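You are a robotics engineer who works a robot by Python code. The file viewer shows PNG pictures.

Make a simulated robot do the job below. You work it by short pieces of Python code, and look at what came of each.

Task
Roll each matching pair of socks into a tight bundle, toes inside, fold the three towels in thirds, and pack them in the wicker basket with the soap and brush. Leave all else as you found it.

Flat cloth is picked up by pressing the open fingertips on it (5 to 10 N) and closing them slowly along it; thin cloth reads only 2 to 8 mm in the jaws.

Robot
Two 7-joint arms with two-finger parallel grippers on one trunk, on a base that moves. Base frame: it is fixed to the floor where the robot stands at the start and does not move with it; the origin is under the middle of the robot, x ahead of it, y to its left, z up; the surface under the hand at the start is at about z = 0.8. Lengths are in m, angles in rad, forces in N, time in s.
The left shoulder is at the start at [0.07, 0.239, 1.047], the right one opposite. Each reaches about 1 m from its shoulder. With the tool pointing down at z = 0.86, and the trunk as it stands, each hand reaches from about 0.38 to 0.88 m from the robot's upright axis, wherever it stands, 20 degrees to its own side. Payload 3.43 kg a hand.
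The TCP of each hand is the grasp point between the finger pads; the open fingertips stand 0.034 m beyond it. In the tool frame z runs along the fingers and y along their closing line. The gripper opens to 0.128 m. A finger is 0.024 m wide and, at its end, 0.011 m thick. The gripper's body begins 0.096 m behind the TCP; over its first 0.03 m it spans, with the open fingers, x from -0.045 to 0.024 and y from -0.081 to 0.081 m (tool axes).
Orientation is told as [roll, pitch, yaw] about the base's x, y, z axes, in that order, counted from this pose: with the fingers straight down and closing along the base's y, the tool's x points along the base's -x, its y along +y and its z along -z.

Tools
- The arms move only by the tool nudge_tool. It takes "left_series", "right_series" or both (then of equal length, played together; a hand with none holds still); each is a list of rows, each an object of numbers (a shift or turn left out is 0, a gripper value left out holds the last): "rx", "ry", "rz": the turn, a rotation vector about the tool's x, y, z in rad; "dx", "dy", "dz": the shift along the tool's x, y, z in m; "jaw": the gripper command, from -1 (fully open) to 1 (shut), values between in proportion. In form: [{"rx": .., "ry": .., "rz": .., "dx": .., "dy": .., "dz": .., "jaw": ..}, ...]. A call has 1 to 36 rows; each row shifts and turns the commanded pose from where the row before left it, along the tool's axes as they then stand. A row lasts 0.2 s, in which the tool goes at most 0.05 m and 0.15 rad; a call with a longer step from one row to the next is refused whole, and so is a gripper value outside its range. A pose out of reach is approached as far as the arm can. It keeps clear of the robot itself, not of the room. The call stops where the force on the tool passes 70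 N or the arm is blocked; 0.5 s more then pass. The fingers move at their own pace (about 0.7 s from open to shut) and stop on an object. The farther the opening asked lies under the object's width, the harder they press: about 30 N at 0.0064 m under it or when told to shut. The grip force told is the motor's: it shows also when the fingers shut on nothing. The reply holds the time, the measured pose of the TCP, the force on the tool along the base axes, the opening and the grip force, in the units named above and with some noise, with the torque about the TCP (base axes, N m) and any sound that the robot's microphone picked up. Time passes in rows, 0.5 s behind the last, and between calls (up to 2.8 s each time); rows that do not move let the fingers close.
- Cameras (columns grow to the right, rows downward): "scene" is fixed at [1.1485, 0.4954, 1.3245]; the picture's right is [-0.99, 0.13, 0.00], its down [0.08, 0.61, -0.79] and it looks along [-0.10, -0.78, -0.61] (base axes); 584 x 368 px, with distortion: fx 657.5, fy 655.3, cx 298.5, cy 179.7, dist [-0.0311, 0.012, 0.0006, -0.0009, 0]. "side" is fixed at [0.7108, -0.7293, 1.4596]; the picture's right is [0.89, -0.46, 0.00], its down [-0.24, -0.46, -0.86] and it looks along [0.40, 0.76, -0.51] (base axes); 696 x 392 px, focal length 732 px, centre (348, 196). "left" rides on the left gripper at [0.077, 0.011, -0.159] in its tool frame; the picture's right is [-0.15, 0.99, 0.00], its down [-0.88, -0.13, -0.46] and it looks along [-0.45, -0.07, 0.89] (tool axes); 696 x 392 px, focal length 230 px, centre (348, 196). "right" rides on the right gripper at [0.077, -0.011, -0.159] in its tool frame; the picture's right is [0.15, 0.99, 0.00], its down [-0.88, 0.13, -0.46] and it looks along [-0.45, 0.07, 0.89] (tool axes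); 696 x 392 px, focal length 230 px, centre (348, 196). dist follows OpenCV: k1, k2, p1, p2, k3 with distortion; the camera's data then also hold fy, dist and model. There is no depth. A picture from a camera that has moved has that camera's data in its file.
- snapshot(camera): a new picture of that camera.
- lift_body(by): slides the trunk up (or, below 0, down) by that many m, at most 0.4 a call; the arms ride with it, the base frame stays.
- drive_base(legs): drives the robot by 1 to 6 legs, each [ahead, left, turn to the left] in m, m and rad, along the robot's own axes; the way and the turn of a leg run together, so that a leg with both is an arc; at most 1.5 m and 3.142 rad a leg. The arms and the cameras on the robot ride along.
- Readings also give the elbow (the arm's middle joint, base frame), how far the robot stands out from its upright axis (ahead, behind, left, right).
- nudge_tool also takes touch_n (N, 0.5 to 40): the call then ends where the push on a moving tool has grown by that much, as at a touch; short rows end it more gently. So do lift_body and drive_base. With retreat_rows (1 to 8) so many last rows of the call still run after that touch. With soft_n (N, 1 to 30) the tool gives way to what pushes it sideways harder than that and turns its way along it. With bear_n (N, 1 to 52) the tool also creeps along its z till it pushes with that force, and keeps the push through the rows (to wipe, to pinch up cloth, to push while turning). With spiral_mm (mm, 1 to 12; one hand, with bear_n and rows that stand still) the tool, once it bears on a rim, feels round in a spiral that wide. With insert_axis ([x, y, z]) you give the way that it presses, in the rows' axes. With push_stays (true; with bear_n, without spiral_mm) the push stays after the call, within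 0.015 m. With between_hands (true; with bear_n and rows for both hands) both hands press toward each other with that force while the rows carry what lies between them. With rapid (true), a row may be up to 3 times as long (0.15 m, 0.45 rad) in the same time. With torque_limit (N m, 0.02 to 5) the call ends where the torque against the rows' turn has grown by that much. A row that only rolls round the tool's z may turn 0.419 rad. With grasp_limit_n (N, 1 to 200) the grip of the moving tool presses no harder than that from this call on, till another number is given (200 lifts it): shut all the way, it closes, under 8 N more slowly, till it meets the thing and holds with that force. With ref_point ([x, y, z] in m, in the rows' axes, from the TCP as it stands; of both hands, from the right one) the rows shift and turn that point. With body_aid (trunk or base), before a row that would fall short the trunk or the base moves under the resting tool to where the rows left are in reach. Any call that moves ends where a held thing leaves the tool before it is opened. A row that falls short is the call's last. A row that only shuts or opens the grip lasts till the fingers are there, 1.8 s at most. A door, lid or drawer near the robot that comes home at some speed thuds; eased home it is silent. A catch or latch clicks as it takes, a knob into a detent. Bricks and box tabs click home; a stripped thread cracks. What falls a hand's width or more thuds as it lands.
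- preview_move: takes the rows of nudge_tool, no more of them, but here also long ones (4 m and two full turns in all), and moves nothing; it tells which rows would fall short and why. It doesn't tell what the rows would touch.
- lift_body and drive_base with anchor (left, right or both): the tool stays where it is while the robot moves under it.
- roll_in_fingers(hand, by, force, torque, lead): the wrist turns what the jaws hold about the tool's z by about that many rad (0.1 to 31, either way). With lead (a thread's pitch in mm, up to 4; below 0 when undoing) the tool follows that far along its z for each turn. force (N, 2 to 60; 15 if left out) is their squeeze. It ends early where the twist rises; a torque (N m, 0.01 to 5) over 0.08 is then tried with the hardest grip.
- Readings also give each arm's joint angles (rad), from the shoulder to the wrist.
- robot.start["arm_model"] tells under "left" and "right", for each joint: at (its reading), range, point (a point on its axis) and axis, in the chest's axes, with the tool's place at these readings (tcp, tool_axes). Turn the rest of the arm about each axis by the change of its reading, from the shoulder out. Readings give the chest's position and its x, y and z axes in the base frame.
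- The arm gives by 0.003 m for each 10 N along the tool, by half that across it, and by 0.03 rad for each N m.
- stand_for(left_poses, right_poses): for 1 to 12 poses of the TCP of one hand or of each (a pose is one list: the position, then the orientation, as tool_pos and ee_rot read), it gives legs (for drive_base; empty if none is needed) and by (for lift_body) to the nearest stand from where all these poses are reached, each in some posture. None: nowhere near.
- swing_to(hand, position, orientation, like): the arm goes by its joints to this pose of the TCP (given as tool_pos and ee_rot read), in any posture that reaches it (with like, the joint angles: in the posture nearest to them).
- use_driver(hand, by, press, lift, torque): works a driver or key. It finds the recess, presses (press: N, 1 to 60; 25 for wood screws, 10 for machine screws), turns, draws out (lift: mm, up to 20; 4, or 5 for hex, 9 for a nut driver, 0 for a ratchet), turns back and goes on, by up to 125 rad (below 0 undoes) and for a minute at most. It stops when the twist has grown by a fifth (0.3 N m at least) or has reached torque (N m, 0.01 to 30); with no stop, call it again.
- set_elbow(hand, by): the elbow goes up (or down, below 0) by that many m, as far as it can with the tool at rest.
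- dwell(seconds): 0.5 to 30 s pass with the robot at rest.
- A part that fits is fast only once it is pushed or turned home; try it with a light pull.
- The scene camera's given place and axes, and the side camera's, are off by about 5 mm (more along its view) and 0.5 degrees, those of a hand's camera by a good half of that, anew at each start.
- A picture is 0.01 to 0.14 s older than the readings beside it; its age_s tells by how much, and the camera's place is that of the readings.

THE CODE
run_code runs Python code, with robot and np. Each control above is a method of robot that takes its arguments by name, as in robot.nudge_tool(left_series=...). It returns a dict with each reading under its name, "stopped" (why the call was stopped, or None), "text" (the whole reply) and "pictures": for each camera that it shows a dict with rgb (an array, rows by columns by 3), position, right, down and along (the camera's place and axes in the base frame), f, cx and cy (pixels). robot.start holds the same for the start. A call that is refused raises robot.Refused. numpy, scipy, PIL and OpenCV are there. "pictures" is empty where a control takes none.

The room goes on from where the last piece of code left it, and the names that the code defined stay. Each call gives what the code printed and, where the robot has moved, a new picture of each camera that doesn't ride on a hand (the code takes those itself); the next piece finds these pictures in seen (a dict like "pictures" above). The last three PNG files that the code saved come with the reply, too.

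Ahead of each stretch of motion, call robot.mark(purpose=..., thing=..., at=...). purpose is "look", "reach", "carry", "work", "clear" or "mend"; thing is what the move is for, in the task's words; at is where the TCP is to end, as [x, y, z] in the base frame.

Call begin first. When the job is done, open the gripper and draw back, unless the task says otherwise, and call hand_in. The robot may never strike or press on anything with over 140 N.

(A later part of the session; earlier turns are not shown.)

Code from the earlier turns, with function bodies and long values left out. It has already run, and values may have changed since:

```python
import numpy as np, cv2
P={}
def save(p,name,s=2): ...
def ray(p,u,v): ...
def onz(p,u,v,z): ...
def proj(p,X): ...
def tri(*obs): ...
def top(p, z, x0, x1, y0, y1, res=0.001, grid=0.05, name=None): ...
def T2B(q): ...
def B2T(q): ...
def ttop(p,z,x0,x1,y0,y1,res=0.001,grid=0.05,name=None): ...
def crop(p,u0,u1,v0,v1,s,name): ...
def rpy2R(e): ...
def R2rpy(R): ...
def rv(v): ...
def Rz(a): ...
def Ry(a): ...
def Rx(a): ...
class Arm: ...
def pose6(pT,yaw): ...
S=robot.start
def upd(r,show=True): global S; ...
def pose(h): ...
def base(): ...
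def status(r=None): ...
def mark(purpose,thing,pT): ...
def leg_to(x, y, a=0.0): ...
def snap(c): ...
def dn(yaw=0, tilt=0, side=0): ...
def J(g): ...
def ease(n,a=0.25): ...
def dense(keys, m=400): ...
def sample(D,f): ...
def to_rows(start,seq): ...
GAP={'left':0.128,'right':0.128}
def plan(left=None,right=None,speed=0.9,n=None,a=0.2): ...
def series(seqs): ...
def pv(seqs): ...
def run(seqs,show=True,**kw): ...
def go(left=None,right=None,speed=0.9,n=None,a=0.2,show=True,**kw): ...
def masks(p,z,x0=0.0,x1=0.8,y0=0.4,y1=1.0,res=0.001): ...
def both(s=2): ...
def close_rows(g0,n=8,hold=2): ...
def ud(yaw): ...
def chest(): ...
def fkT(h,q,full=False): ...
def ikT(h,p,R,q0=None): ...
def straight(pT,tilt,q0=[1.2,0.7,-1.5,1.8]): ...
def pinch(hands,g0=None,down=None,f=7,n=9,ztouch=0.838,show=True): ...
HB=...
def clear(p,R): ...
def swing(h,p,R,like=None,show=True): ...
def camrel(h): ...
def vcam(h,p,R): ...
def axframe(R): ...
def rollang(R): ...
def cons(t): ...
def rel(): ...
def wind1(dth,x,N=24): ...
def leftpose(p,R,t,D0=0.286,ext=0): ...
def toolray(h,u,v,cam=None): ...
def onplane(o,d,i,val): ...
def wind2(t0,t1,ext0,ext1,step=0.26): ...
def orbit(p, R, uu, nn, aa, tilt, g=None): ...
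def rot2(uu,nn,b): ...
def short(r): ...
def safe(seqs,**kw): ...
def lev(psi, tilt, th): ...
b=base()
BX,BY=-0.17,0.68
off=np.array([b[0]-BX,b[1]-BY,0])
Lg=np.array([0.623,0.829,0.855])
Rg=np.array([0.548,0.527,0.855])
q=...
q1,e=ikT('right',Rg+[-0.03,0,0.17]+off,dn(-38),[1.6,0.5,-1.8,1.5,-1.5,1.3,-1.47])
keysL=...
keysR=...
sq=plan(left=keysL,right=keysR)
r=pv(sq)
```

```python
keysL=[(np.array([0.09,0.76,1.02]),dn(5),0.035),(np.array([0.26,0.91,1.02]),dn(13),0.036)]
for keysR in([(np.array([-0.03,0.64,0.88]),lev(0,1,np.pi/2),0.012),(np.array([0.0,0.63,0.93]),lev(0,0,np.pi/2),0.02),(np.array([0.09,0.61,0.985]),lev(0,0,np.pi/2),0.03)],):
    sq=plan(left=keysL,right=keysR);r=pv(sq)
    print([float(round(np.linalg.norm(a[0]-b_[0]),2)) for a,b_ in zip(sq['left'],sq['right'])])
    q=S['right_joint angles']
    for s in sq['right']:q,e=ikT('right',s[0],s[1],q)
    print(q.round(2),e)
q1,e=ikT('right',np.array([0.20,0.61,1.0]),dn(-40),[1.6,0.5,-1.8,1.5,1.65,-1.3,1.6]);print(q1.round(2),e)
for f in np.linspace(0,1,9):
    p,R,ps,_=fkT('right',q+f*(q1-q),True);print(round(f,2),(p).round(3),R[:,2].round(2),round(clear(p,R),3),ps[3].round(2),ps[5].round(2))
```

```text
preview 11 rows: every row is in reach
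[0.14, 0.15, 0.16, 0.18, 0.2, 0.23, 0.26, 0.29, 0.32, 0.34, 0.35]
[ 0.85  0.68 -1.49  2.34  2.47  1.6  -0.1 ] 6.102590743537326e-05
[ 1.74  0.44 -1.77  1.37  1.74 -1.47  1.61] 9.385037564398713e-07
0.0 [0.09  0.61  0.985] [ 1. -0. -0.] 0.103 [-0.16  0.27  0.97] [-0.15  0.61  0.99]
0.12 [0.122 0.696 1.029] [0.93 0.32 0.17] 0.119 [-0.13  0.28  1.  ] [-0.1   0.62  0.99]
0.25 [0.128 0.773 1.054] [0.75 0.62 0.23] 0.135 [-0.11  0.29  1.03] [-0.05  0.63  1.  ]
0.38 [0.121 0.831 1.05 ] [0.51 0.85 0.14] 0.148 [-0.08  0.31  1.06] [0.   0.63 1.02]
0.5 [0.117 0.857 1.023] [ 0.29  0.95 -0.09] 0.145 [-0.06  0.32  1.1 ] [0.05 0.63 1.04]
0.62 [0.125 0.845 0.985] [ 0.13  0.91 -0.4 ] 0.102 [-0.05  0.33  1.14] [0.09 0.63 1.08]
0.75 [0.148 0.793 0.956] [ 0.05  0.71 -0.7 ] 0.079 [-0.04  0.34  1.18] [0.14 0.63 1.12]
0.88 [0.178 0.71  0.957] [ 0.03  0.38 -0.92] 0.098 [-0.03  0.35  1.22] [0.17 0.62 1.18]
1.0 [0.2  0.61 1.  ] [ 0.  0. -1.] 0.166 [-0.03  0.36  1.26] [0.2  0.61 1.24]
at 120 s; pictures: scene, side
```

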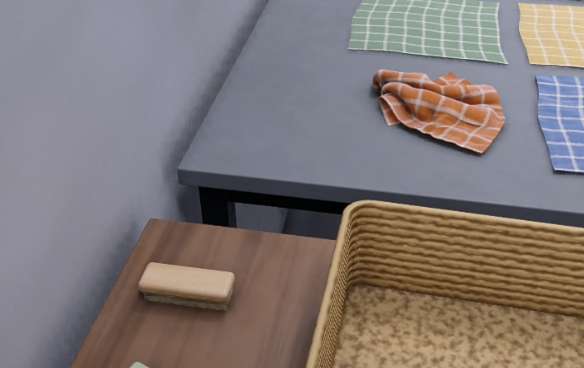

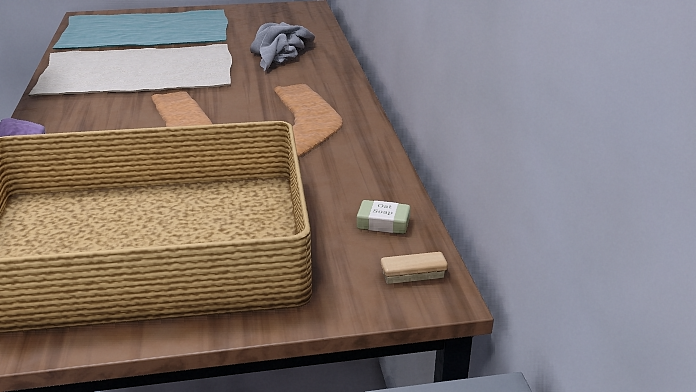

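```python
x,c=straight(np.array([0.19,0.66,0.99]),18);qs=np.r_[x,2.2,0,0.7];print(qs.round(2))
keysL=[(np.array([0.09,0.78,1.02]),dn(5),0.035),(np.array([0.20,0.90,1.02]),dn(10),0.035),(np.array([0.27,0.91,1.02]),dn(13),0.036)]
keysR=[(np.array([-0.03,0.64,0.88]),lev(0,1,np.pi/2),0.012),(np.array([0.0,0.635,0.93]),lev(0,0,np.pi/2),0.02),(np.array([0.09,0.63,0.985]),lev(8,1,np.pi/2),0.03)]
Rs=fkT('right',qs)[1];print(Rs[:,2].round(2),rollang(Rs))
keysR+=[(np.array([0.19,0.66,0.99]),Rs,0.036),(np.array([0.21,0.61,1.0]),dn(-40),0.036)]
sq=plan(left=keysL,right=keysR);
# the left hand gets out of the way first
nL=12;sqL=plan(left=keysL,n=nL)['left'];sq['left']=sqL+[sqL[-1]]*(len(sq['right'])-nL)
r=pv(sq)
print([float(round(np.linalg.norm(a[0]-b_[0]),2)) for a,b_ in zip(sq['left'],sq['right'])])
print([float(round(clear(b_[0],b_[1]),2)) for b_ in sq['right']])
```

```text
[ 1.5   0.85 -1.86  1.84  2.2   0.    0.7 ]
[ 0.5   0.81 -0.31] 1.471829522150714
preview 27 rows: every row is in reach
[0.14, 0.15, 0.16, 0.17, 0.19, 0.2, 0.23, 0.25, 0.28, 0.29, 0.29, 0.28, 0.27, 0.27, 0.26, 0.26, 0.26, 0.27, 0.27, 0.27, 0.28, 0.29, 0.29, 0.3, 0.3, 0.31, 0.31]
[-0.04, -0.03, -0.01, 0.02, 0.05, 0.07, 0.1, 0.11, 0.11, 0.11, 0.11, 0.11, 0.11, 0.11, 0.11, 0.11, 0.11, 0.11, 0.12, 0.13, 0.13, 0.14, 0.15, 0.16, 0.16, 0.16, 0.17]
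at 120 s; pictures: scene, side
```

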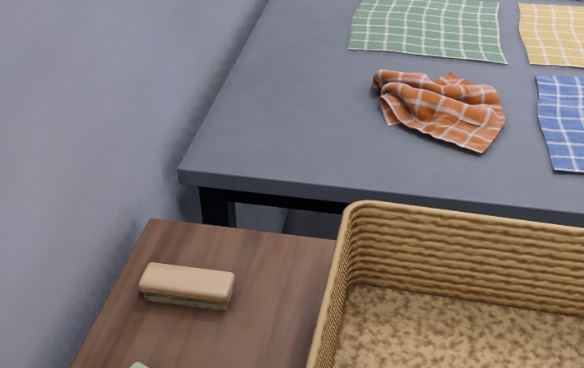

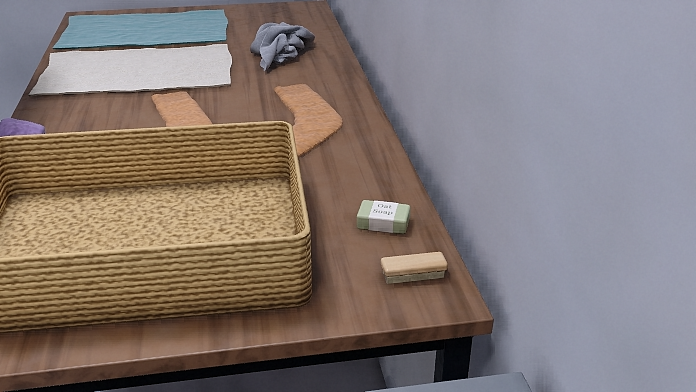

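```python
mark('reach','socks',[0.548,0.527,0.86])
r=run(sq)
if not r['stopped'] and 'out of reach' not in r['text']:
    c0=S['clock']
    upd(robot.drive_base(legs=[leg_to(BX,BY,0)]));print(S['clock']-c0)
    snap('left');snap('right')
    ttop(P['left'],0.803,0.15,0.75,0.4,1.0,res=0.0006,grid=0.05,name='left.png');ttop(P['right'],0.803,0.15,0.75,0.4,1.0,res=0.0006,grid=0.05,name='right.png')
```

```text
> left joints allow a turn about the tool's z of: [3.84, -2.094]
  > right joints allow a turn about the tool's z of: [1.571, -4.538]
left p [0.2721 0.9094 1.0196] rpy [ 0.1  0.  12.9] F [-0.5 -0.1 -0.1] gap 0.0348 grip 0.1 q [ 1.62  0.32 -1.48  1.02  1.55 -1.69  0.93]
right p [0.2099 0.6103 1.0009] rpy [  0.2  -0.2 -40.2] F [0.1 0.4 0.2] gap 0.0363 grip 0.0 q [ 2.02  0.31 -2.29  1.36  2.14 -1.16  1.47]
t 126.8 base [-0.495  0.758 -0.002] chest z 1.1973
left p [0.5946 0.8321 1.0199] rpy [ 0.1  0.  12.9] F [-0.3 -0.1 -0.3] gap 0.0348 grip 0.0 q [ 1.62  0.32 -1.48  1.02  1.55 -1.69  0.93]
right p [0.5324 0.5335 1.0011] rpy [  0.2  -0.2 -40.1] F [-0.1  0.3  0.3] gap 0.0363 grip 0.0 q [ 2.02  0.31 -2.29  1.36  2.14 -1.16  1.47]
t 130.3 base [-0.174  0.68  -0.007] chest z 1.1973
3.500000000000014
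at 130 s; pictures: scene, side, left.png, right.png
```

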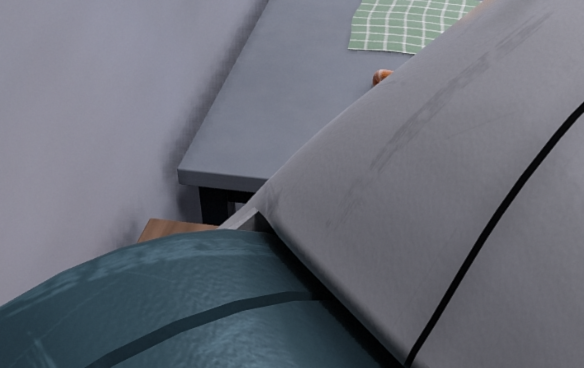

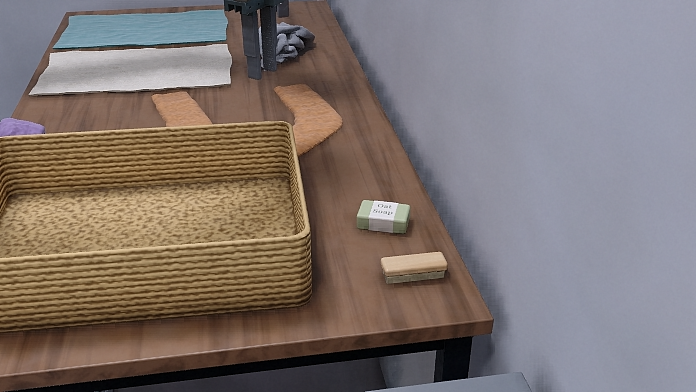

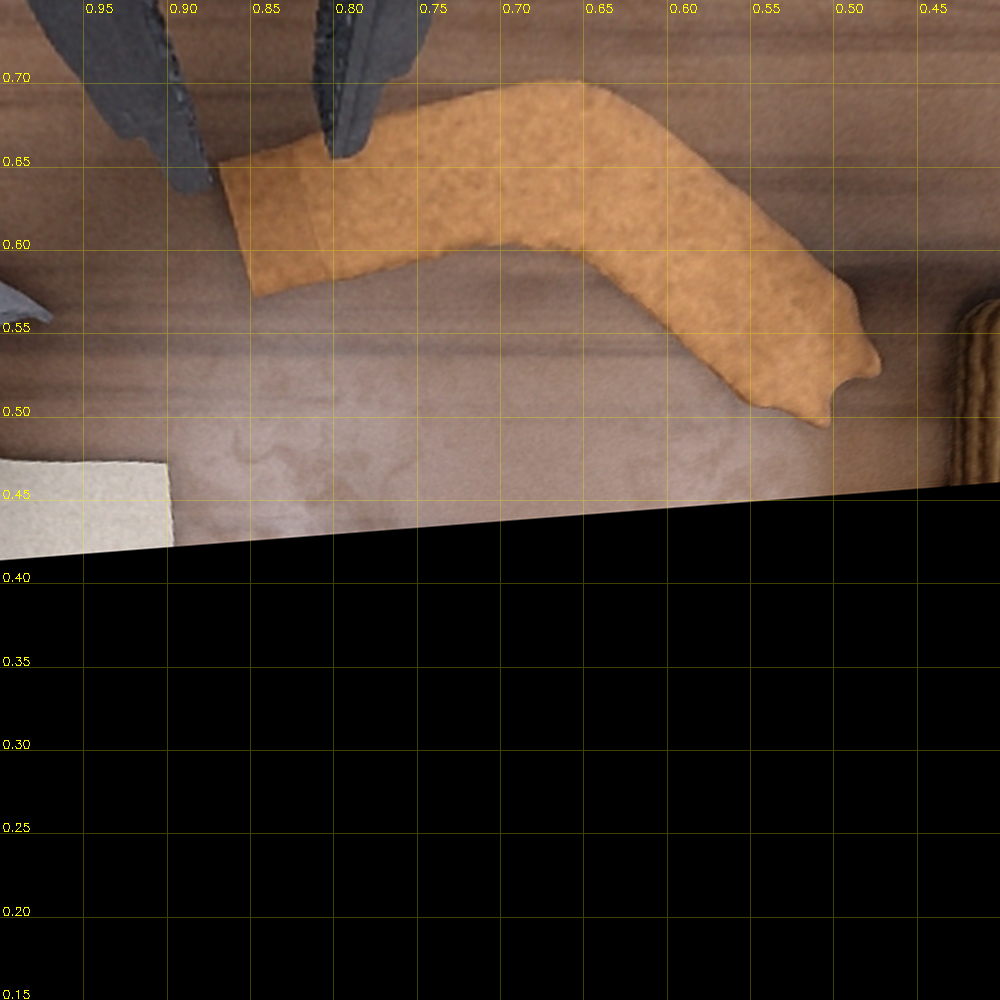

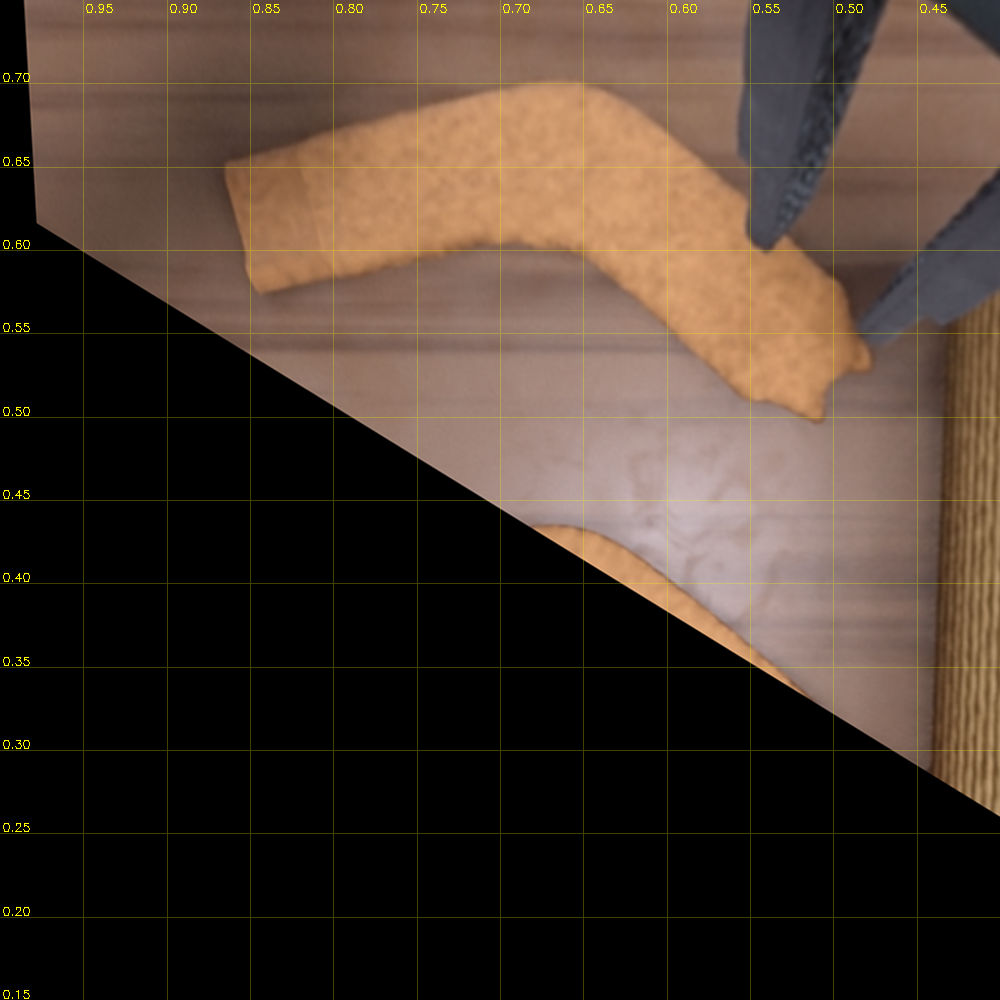

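```python
mark('reach','socks',[0.62,0.828,0.837])
safe(plan(left=[([0.615,0.829,0.92],dn(14),0.037),([0.62,0.828,0.846],dn(14),0.037)],right=[([0.546,0.529,0.92],dn(-40),0.037),([0.548,0.527,0.846],dn(-40),0.037)],speed=0.8),show=False)
def pinch(hands,down=None,f=7,n=3,ztouch=0.838,show=True):
    ser={}
    for h in hands:
        p,R=pose(h);d=max(0,(p[2]-ztouch)/(-R[2,2])) if down is None else down
        g=S[h+'_finger_gap']
        ser[h+'_series']=[dict(dz=d*w) for w in(0.55,0.45)]+[dict(dz=0.0)]*4
    upd(robot.nudge_tool(**ser,bear_n=f),show)
    ser={}
    for h in hands:
        g=S[h+'_finger_gap']
        ser[h+'_series']=[dict(jaw=J(g*(1-(i+1)/n))) for i in range(n)]+[dict(jaw=1.0)];GAP[h]=0
    upd(robot.nudge_tool(**ser,bear_n=f),show)
pinch(['left','right'])
both()
```

```text
preview 6 rows: every row is in reach
  > left joints allow a turn about the tool's z of: [3.665, -2.269]
  > right joints allow a turn about the tool's z of: [1.571, -4.538]
left p [0.6206 0.8275 0.8365] rpy [ 0.3 -0.3 14. ] F [0.1 1.5 8.3] gap 0.035 grip 0.4 q [ 1.39  0.2  -1.54  0.75  1.44 -1.44  0.8 ]
right p [0.5479 0.5273 0.8364] rpy [  0.2  -0.1 -40.1] F [-2.1 -0.   7.4] gap 0.0363 grip 0.0 q [ 1.68  0.32 -2.16  1.23  1.87 -1.09  1.5 ]
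t 133.5 base [-0.174  0.68  -0.007] chest z 1.1961
  > left joints allow a turn about the tool's z of: [3.665, -2.269]
  > right joints allow a turn about the tool's z of: [1.571, -4.538]
left p [0.6207 0.827  0.8365] rpy [-0.  -0.4 13.9] F [-0.6 -0.3  8.1] gap 0.004 grip 30.0 q [ 1.39  0.21 -1.53  0.76  1.44 -1.44  0.81]
right p [0.5486 0.5276 0.8365] rpy [  0.4  -0.1 -40.1] F [0.5 0.5 6.8] gap 0.004 grip 8.9 q [ 1.67  0.33 -2.15  1.23  1.87 -1.09  1.5 ]
t 140.1 base [-0.174  0.68  -0.007] chest z 1.1961
at 140 s; pictures: scene, side, left.png, right.png
```

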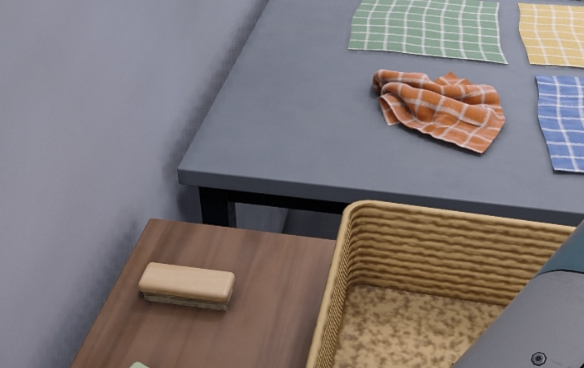

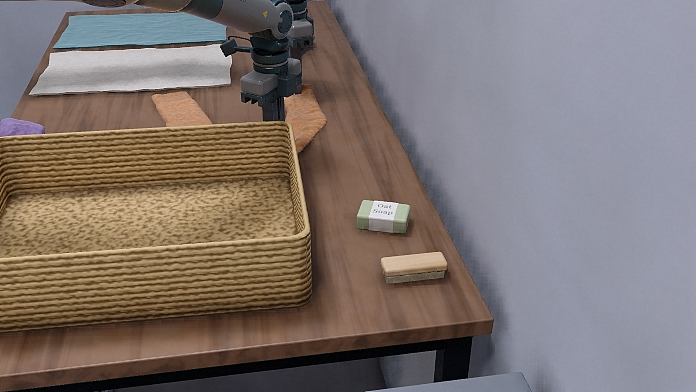

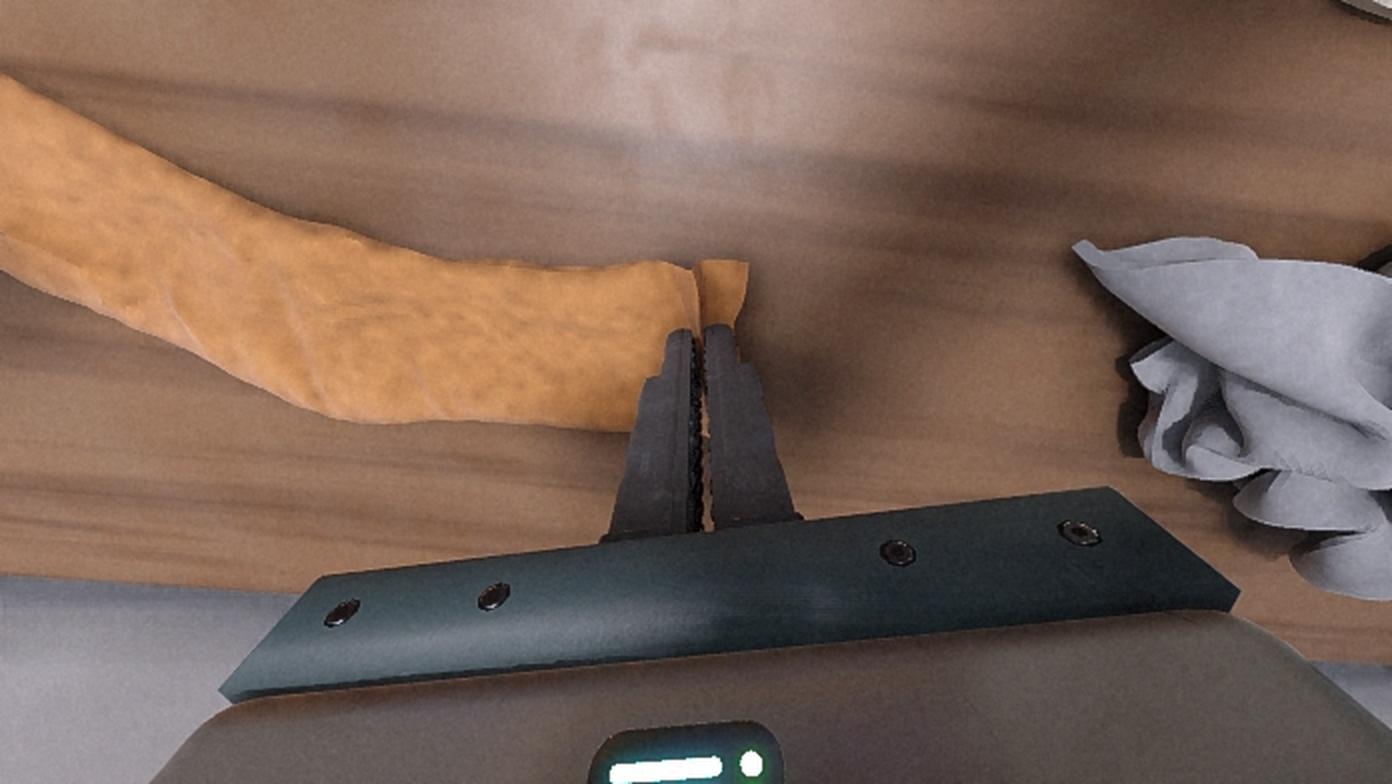

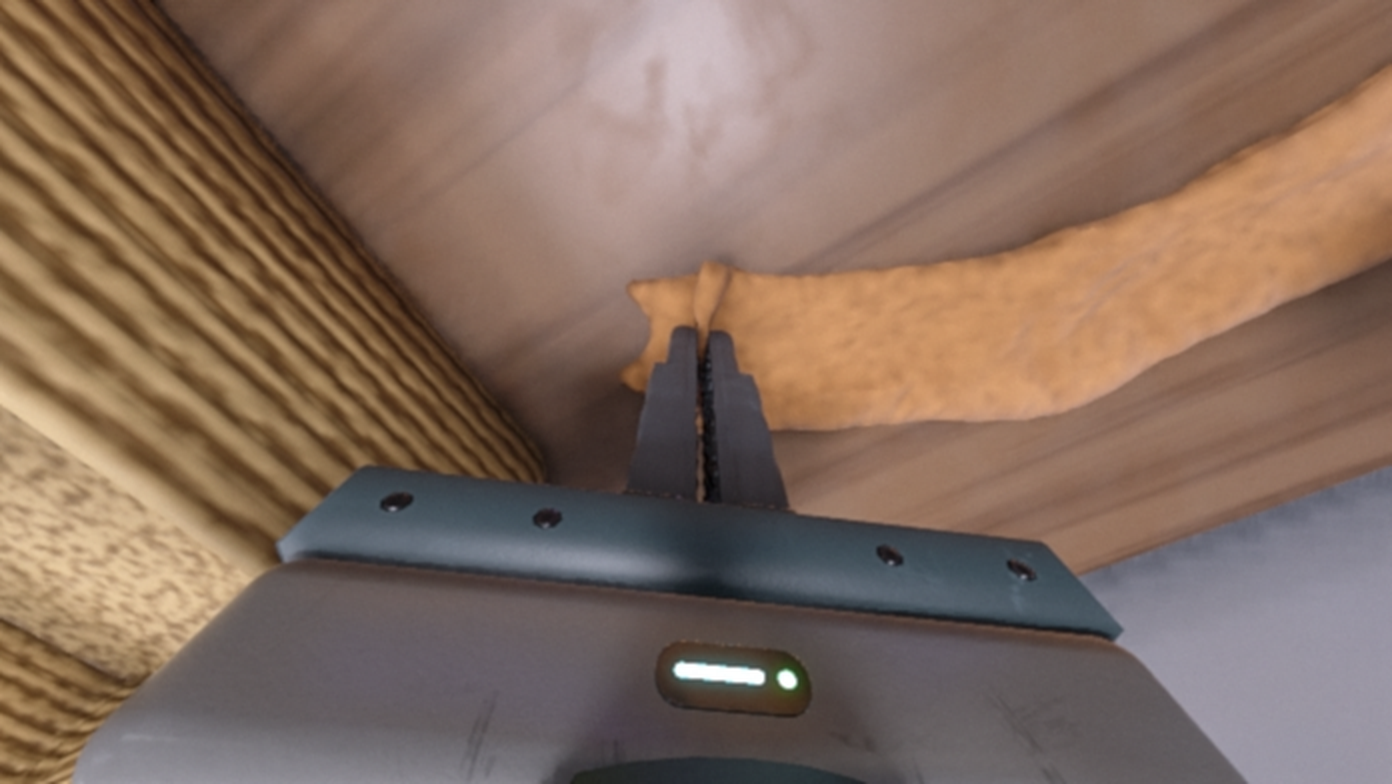

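```python
Lt=np.array([0.343,0.831,0.845])-0.010*ud(15);Rt=np.array([0.281,0.527,0.845])+0.012*ud(-36)
mark('carry','socks',Lt)
pl=pose('left')[0];pr=pose('right')[0]
safe(plan(left=[(pl+[-0.003,-0.002,0.03],None,0),(pl+[-0.06,-0.003,0.06],None),(Lt+[0.07,0.002,0.055],None),(Lt+[0.015,0,0.02],None),(Lt,dn(15))],
   right=[(pr+[0.0,0.002,0.03],None,0),(pr+[-0.055,0.003,0.06],None),(Rt+[0.07,-0.002,0.055],None),(Rt+[0.015,0,0.02],None),(Rt,dn(-37))],speed=0.6))
snap('left');save(P['left'],'l0.png')
mark('clear','socks',[0.344,0.828,0.85])
go(left=[([0.344,0.828,0.844],dn(15),0.036),([0.344,0.828,0.850],None,0.042)],right=[([0.281,0.527,0.845],dn(-37),0.036),([0.281,0.527,0.87],None,0.06)],n=5,a=0.1)
both()
```

```text
preview 14 rows: every row is in reach
  > left joints allow a turn about the tool's z of: [4.712, -1.396]
  > right joints allow a turn about the tool's z of: [0.698, -5.236]
left p [0.3442 0.822  0.8422] rpy [-0.3  0.3 15.2] F [ 0.6 -0.1  0. ] gap 0.004 grip 30.1 q [ 1.31  0.64 -1.57  2.02  1.32 -1.52  1.65]
right p [0.2871 0.536  0.843 ] rpy [ -0.3   0.2 -36.8] F [0.5 0.1 1.3] gap 0.004 grip 8.6 q [ 1.75  0.54 -2.18  2.19  1.4  -1.07  2.28]
t 143.5 base [-0.174  0.68  -0.007] chest z 1.1979
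  > left joints allow a turn about the tool's z of: [4.712, -1.396]
  > right joints allow a turn about the tool's z of: [0.698, -5.236]
left p [0.3444 0.8279 0.8498] rpy [ 0.2  0.1 14.8] F [ 0.1 -0.2  0. ] gap 0.0418 grip 0.0 q [ 1.32  0.64 -1.57  2.02  1.33 -1.53  1.64]
right p [0.2809 0.5269 0.8697] rpy [  0.    0.  -37.4] F [-0.4 -0.2  0.3] gap 0.0603 grip 0.1 q [ 1.8   0.58 -2.16  2.24  1.43 -1.09  2.29]
t 145.0 base [-0.174  0.68  -0.007] chest z 1.1978
at 145 s; pictures: scene, side, l0.png, left.png, right.png
```

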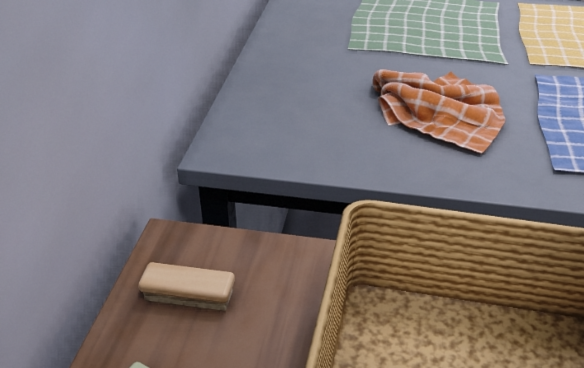

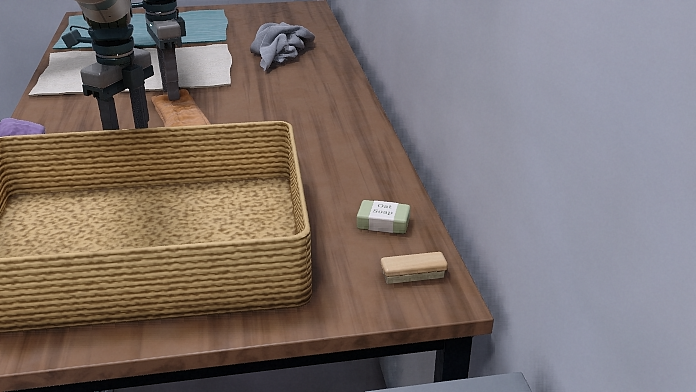

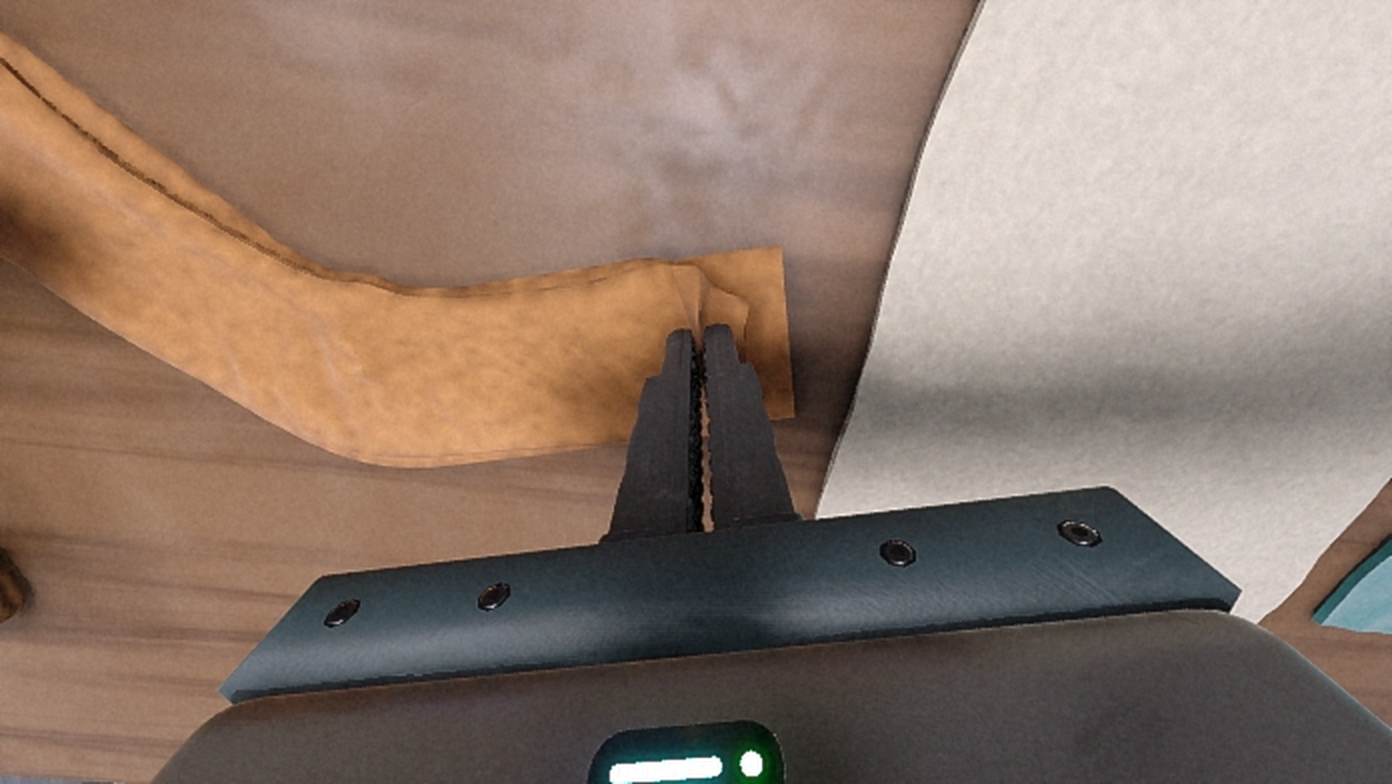

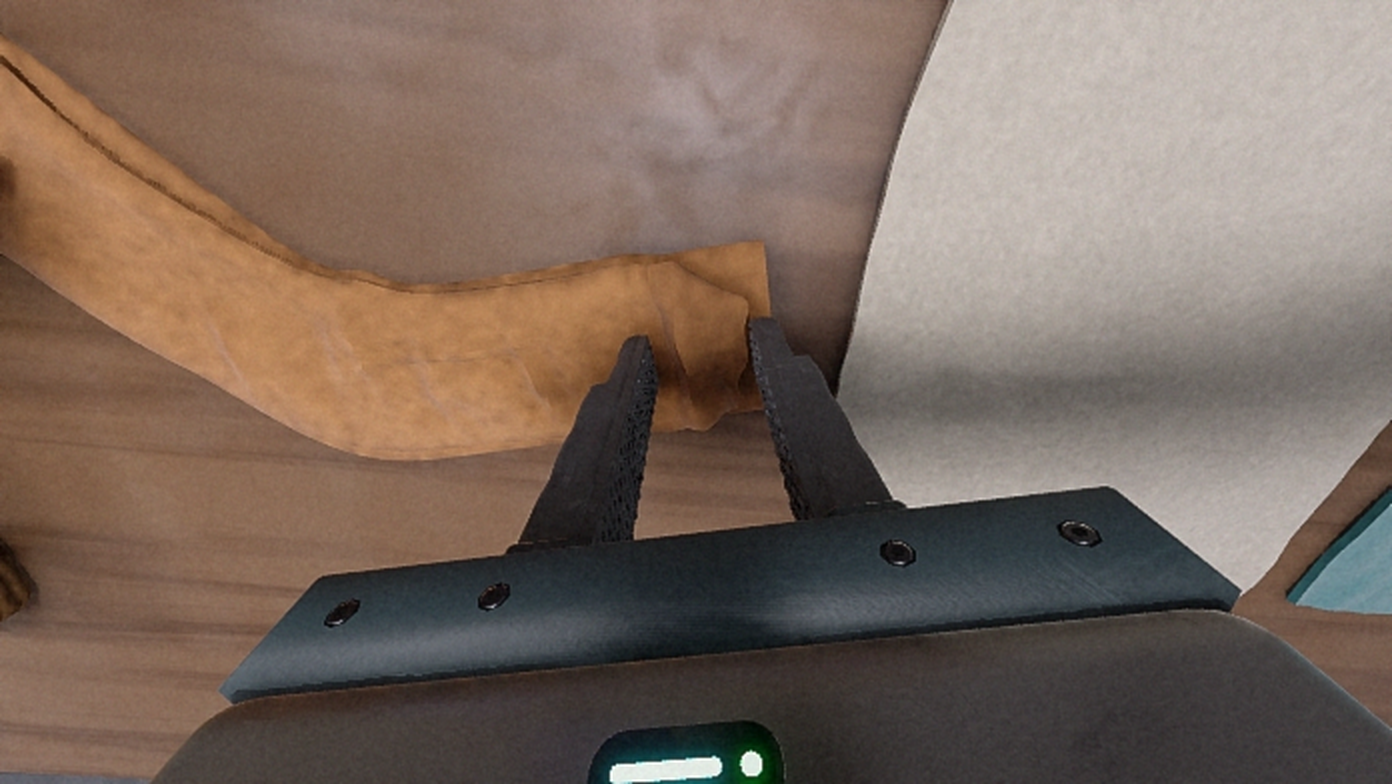

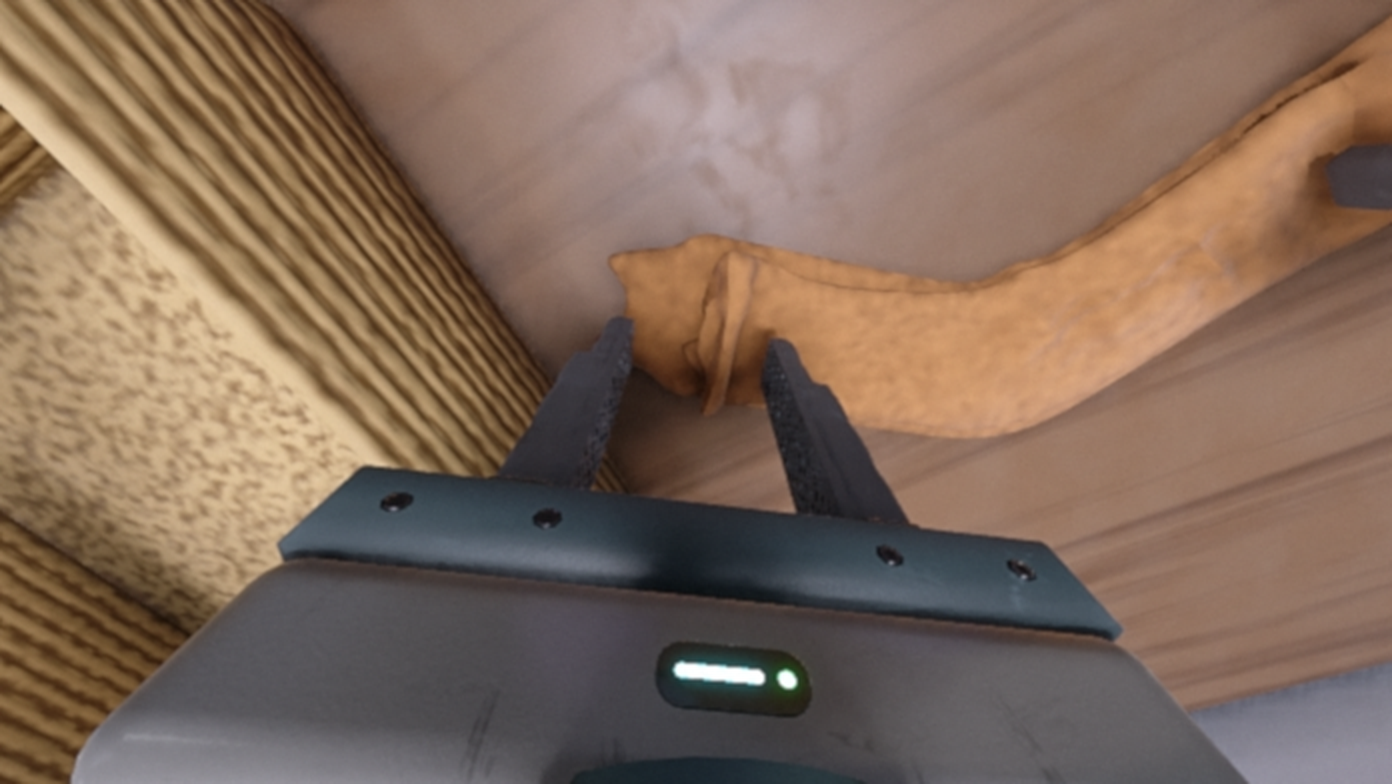

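```python
mark('reach','socks',[0.345,0.825,0.839])
go(left=[([0.345,0.824,0.845],dn(15))],n=2,show=False)
pinch(['left'],ztouch=0.84,n=2)
save(snap('left'),'left.png')
```

```text
> left joints allow a turn about the tool's z of: [4.712, -1.396]
left p [0.345  0.8236 0.8378] rpy [-0.2  0.  15.2] F [-0.5  0.   7.3] gap 0.0418 grip 0.0 q [ 1.3   0.64 -1.57  2.01  1.3  -1.52  1.65]
right p [0.2809 0.5267 0.8698] rpy [  0.    0.  -37.4] F [-0.2 -0.1  0.2] gap 0.0603 grip 0.0 q [ 1.8   0.58 -2.16  2.24  1.43 -1.09  2.28]
t 147.2 base [-0.174  0.68  -0.007] chest z 1.1978
  > left joints allow a turn about the tool's z of: [4.712, -1.396]
left p [0.3455 0.823  0.8381] rpy [-0.3 -0.1 15. ] F [-0.7 -1.1  7. ] gap 0.007 grip 18.0 q [ 1.3   0.64 -1.57  2.01  1.3  -1.52  1.65]
right p [0.2809 0.5267 0.87  ] rpy [  0.    0.  -37.4] F [0.1 0.1 0. ] gap 0.0603 grip 0.0 q [ 1.8   0.58 -2.16  2.24  1.43 -1.09  2.28]
t 149.0 base [-0.174  0.68  -0.007] chest z 1.1979
at 149 s; pictures: scene, side, left.png
```

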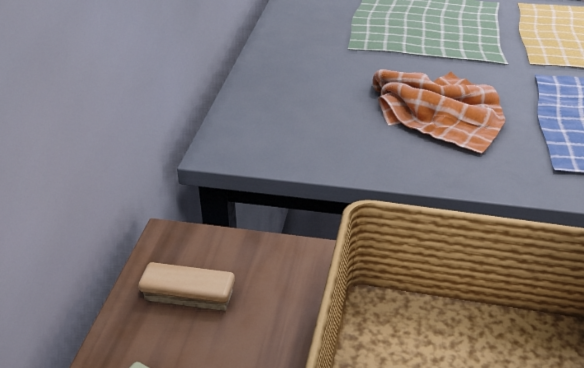

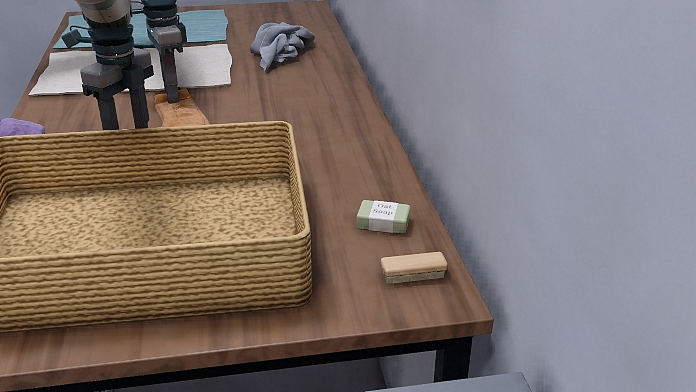

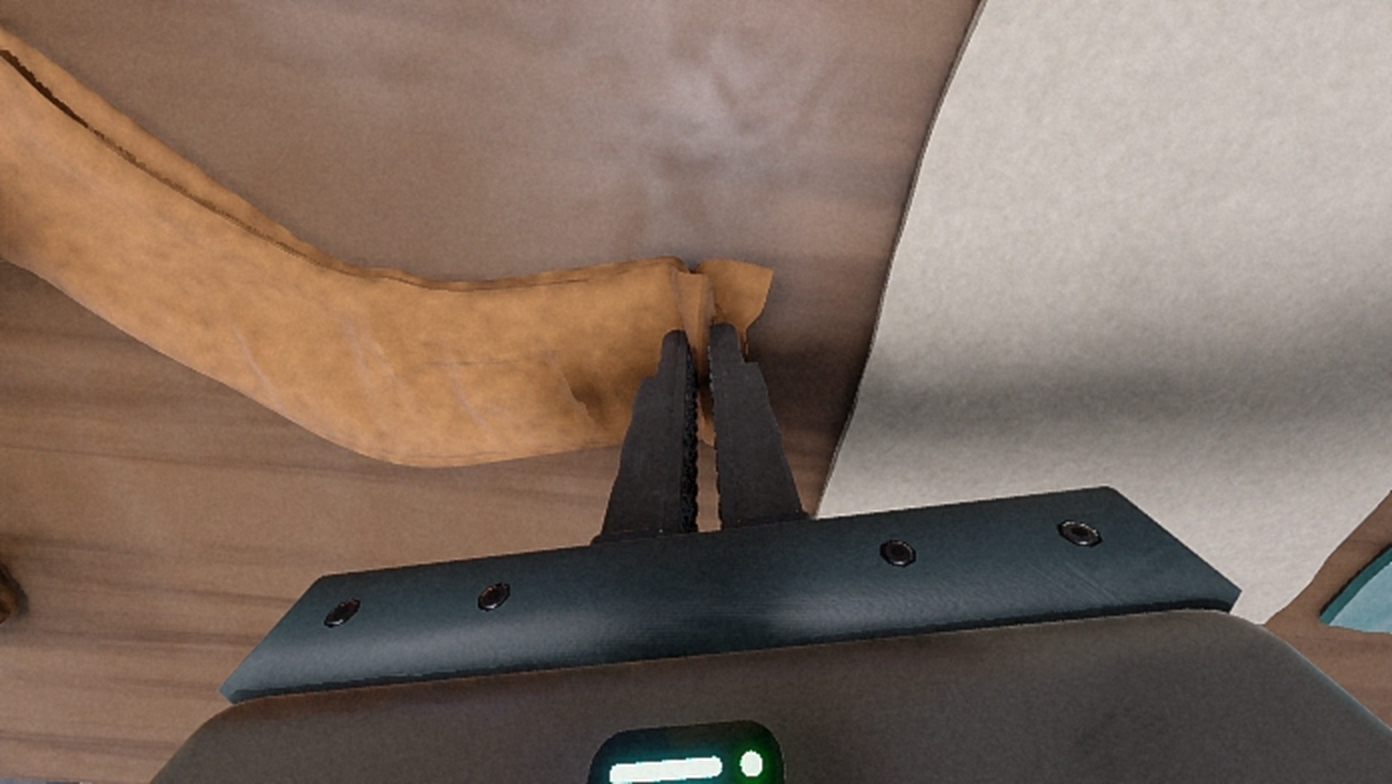

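```python
WP=np.array([0.406,0.76,1.05])
x,c=straight(WP,27,[1.7,0.7,-2.0,1.9]);QW=np.r_[x,2.6,0,2.75];pW,RW=fkT('right',QW);PSI=np.degrees(np.arctan2(RW[1,2],RW[0,2]))
print(QW.round(2),PSI,rollang(RW))
keysL=[([0.343,0.815,0.92],dn(16)),([0.33,0.78,1.10],dn(24)),([0.35,0.82,1.29],dn(48)),([0.43,0.925,1.385],dn(PSI))]
keysR=[([0.29,0.52,0.95],dn(-38),0.08),([0.31,0.53,1.0],dn(-35),0.10)]
sq=plan(left=keysL,right=keysR,speed=0.8);r=pv(sq)
q=S['right_joint angles']
for s in sq['right']:q,e=ikT('right',s[0],s[1],q)
for f in np.linspace(0,1,7):
    p,R=fkT('right',q+f*(QW-q));print(round(f,2),p.round(3),R[:,2].round(2),round(clear(p,R),3))
if not short(r):
    mark('work','socks',keysL[-1][0]);run(sq)
    mark('reach','socks',WP);pW,RW=fkT('right',QW);swing('right',pW,RW,QW)
    both()
```

```text
[ 1.89  0.49 -2.13  1.97  2.6   0.    2.75] 78.39563158202543 -2.631788947330974
preview 21 rows: every row is in reach
0.0 [0.31 0.53 1.  ] [ 0. -0. -1.] 0.166
0.17 [0.297 0.583 0.994] [-0.1   0.2  -0.97] 0.153
0.33 [0.294 0.634 0.998] [-0.15  0.4  -0.9 ] 0.157
0.5 [0.303 0.68  1.01 ] [-0.15  0.58 -0.8 ] 0.175
0.67 [0.326 0.719 1.025] [-0.09  0.73 -0.68] 0.185
0.83 [0.361 0.746 1.039] [ 0.02  0.83 -0.56] 0.191
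1.0 [0.406 0.76  1.05 ] [ 0.18  0.87 -0.45] 0.192
  > left joints allow a turn about the tool's z of: [5.061, -1.222]
  > right joints allow a turn about the tool's z of: [1.222, -5.061]
left p [0.4312 0.923  1.382 ] rpy [ 0.2 -0.3 78.4] F [-0.4 -0.8 -0.7] gap 0.0066 grip 16.3 q [ 2.42  0.48 -1.93  1.16  2.22 -1.93  2.03]
right p [0.3103 0.5307 0.9996] rpy [ -0.2   0.1 -34.7] F [-0.5 -0.1  0.5] gap 0.1003 grip 0.0 q [ 2.03  0.61 -2.03  2.17  1.79 -1.22  2.04]
t 154.0 base [-0.174  0.68  -0.007] chest z 1.197
left p [0.431  0.9232 1.3821] rpy [ 0.2 -0.3 78.4] F [-0.1 -0.4 -0.6] gap 0.0066 grip 16.8 q [ 2.42  0.48 -1.93  1.16  2.22 -1.93  2.03]
right p [0.4063 0.7599 1.0487] rpy [ -44.    50.8 -152.7] F [ 0.3 -0.4  2.4] gap 0.1003 grip 0.1 q [ 1.91  0.49 -2.14  1.98  2.59  0.01  2.76]
t 157.7 base [-0.174  0.68  -0.007] chest z 1.1977
at 158 s; pictures: scene, side, left.png, right.png
```

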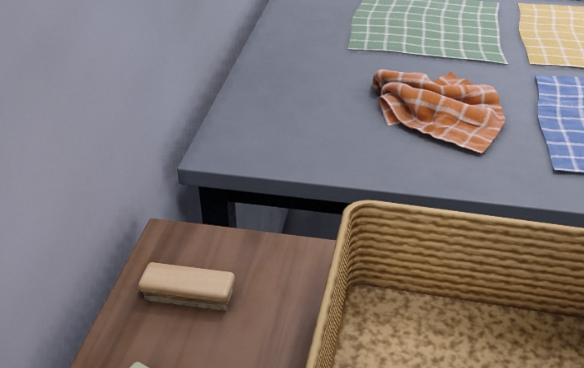

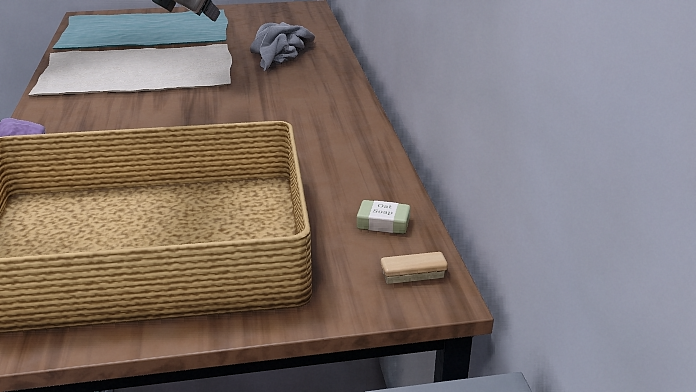

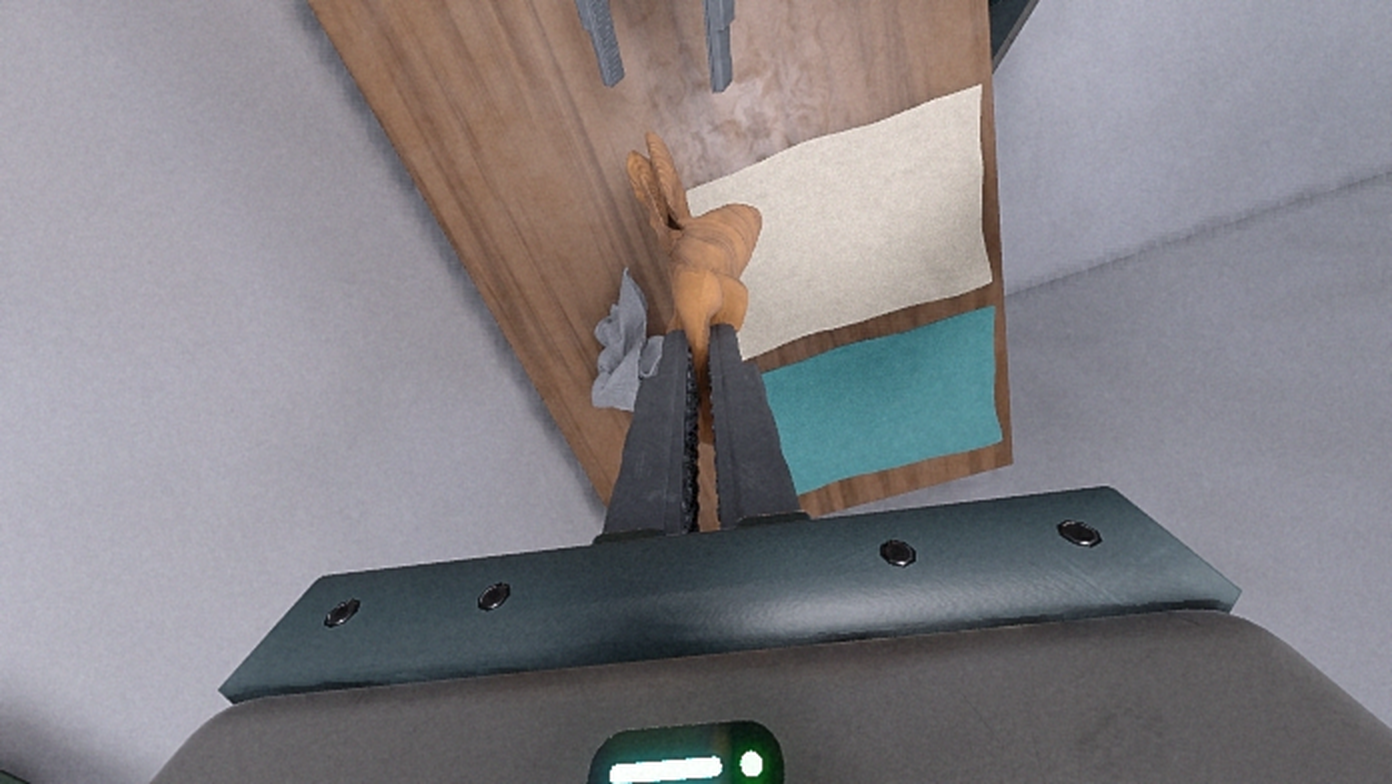

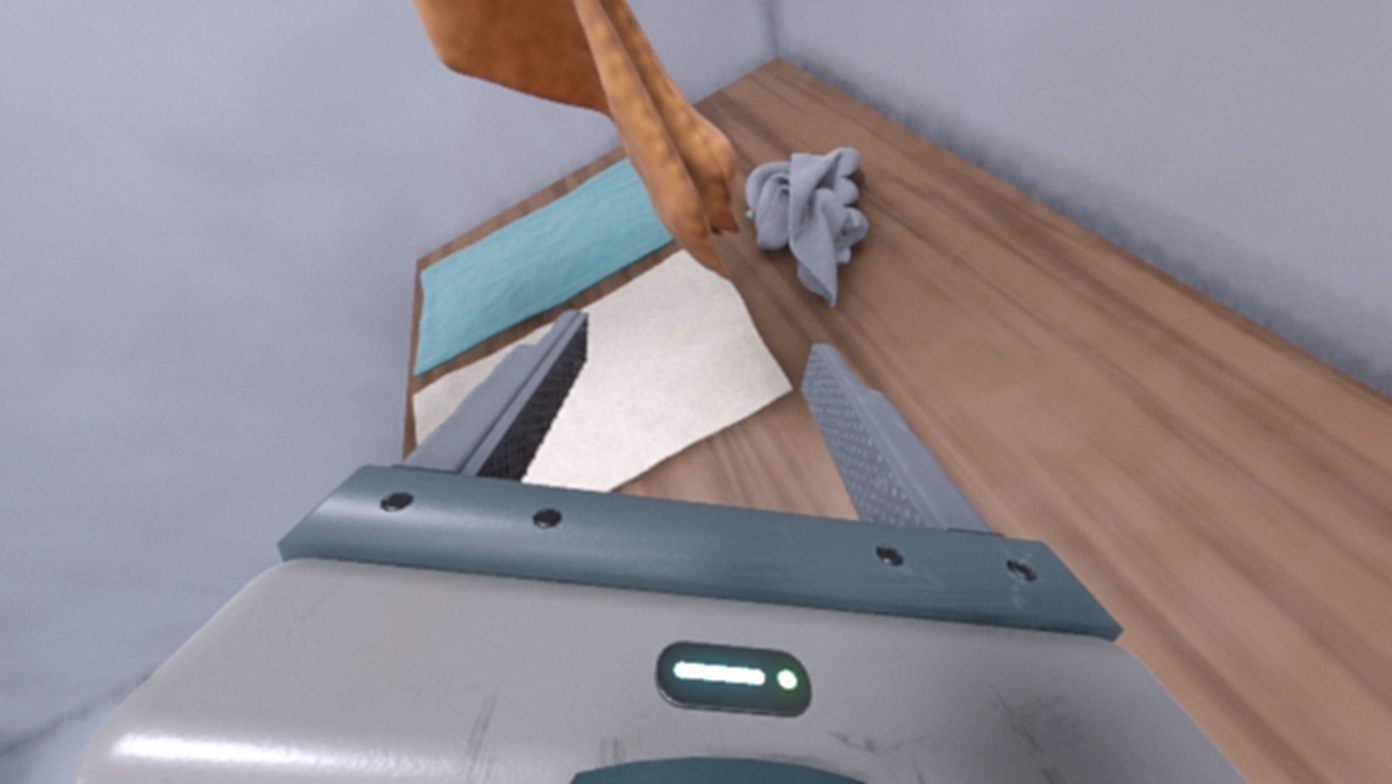

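```python
pr,Rr=pose('right');a,u,n=axframe(Rr)
def ax(X): d=X-pr;return np.array([d@u,d@n,d@a]).round(3)
for nm,A,Bs in[('A',(650,133),[(728,278),(695,255),(680,215),(660,170)]),('B',(632,152),[(736,232),(733,160),(715,130)])]:
    for B in Bs:
        X,e=tri((P['left'],A[0]/2,A[1]/2),(P['right'],B[0]/2,B[1]/2));X=B2T(X);print(nm,B,X.round(3),ax(X),e)
print(rel())
crop(P['right'],290,400,30,150,8,'c2.png');crop(P['left'],295,395,50,170,8,'c.png')
```

```text
A (728, 278) [0.44  0.818 1.037] [0.018 0.022 0.062] [array([-1. ,  0.3]), array([-1.9,  1. ])]
A (695, 255) [0.434 0.82  1.057] [0.036 0.016 0.053] [array([ 1.3, -0.4]), array([ 2.4, -1.3])]
A (680, 215) [0.434 0.821 1.077] [0.055 0.015 0.045] [array([ 0.7, -0.3]), array([ 1.4, -0.8])]
A (660, 170) [0.433 0.822 1.097] [0.073 0.014 0.037] [array([ 0.5, -0.2]), array([ 0.9, -0.5])]
B (736, 232) [0.457 0.828 1.051] [0.037 0.036 0.068] [array([ 1.1, -0.3]), array([ 2.1, -1.1])]
B (733, 160) [0.459 0.828 1.083] [0.065 0.038 0.054] [array([-2. ,  0.3]), array([-3.9,  2.2])]
B (715, 130) [0.457 0.829 1.097] [0.078 0.036 0.048] [array([-1.5,  0.2]), array([-3. ,  1.7])]
[ 0.3417 -0.0083  0.0111]
at 158 s; pictures: c2.png, c.png
```

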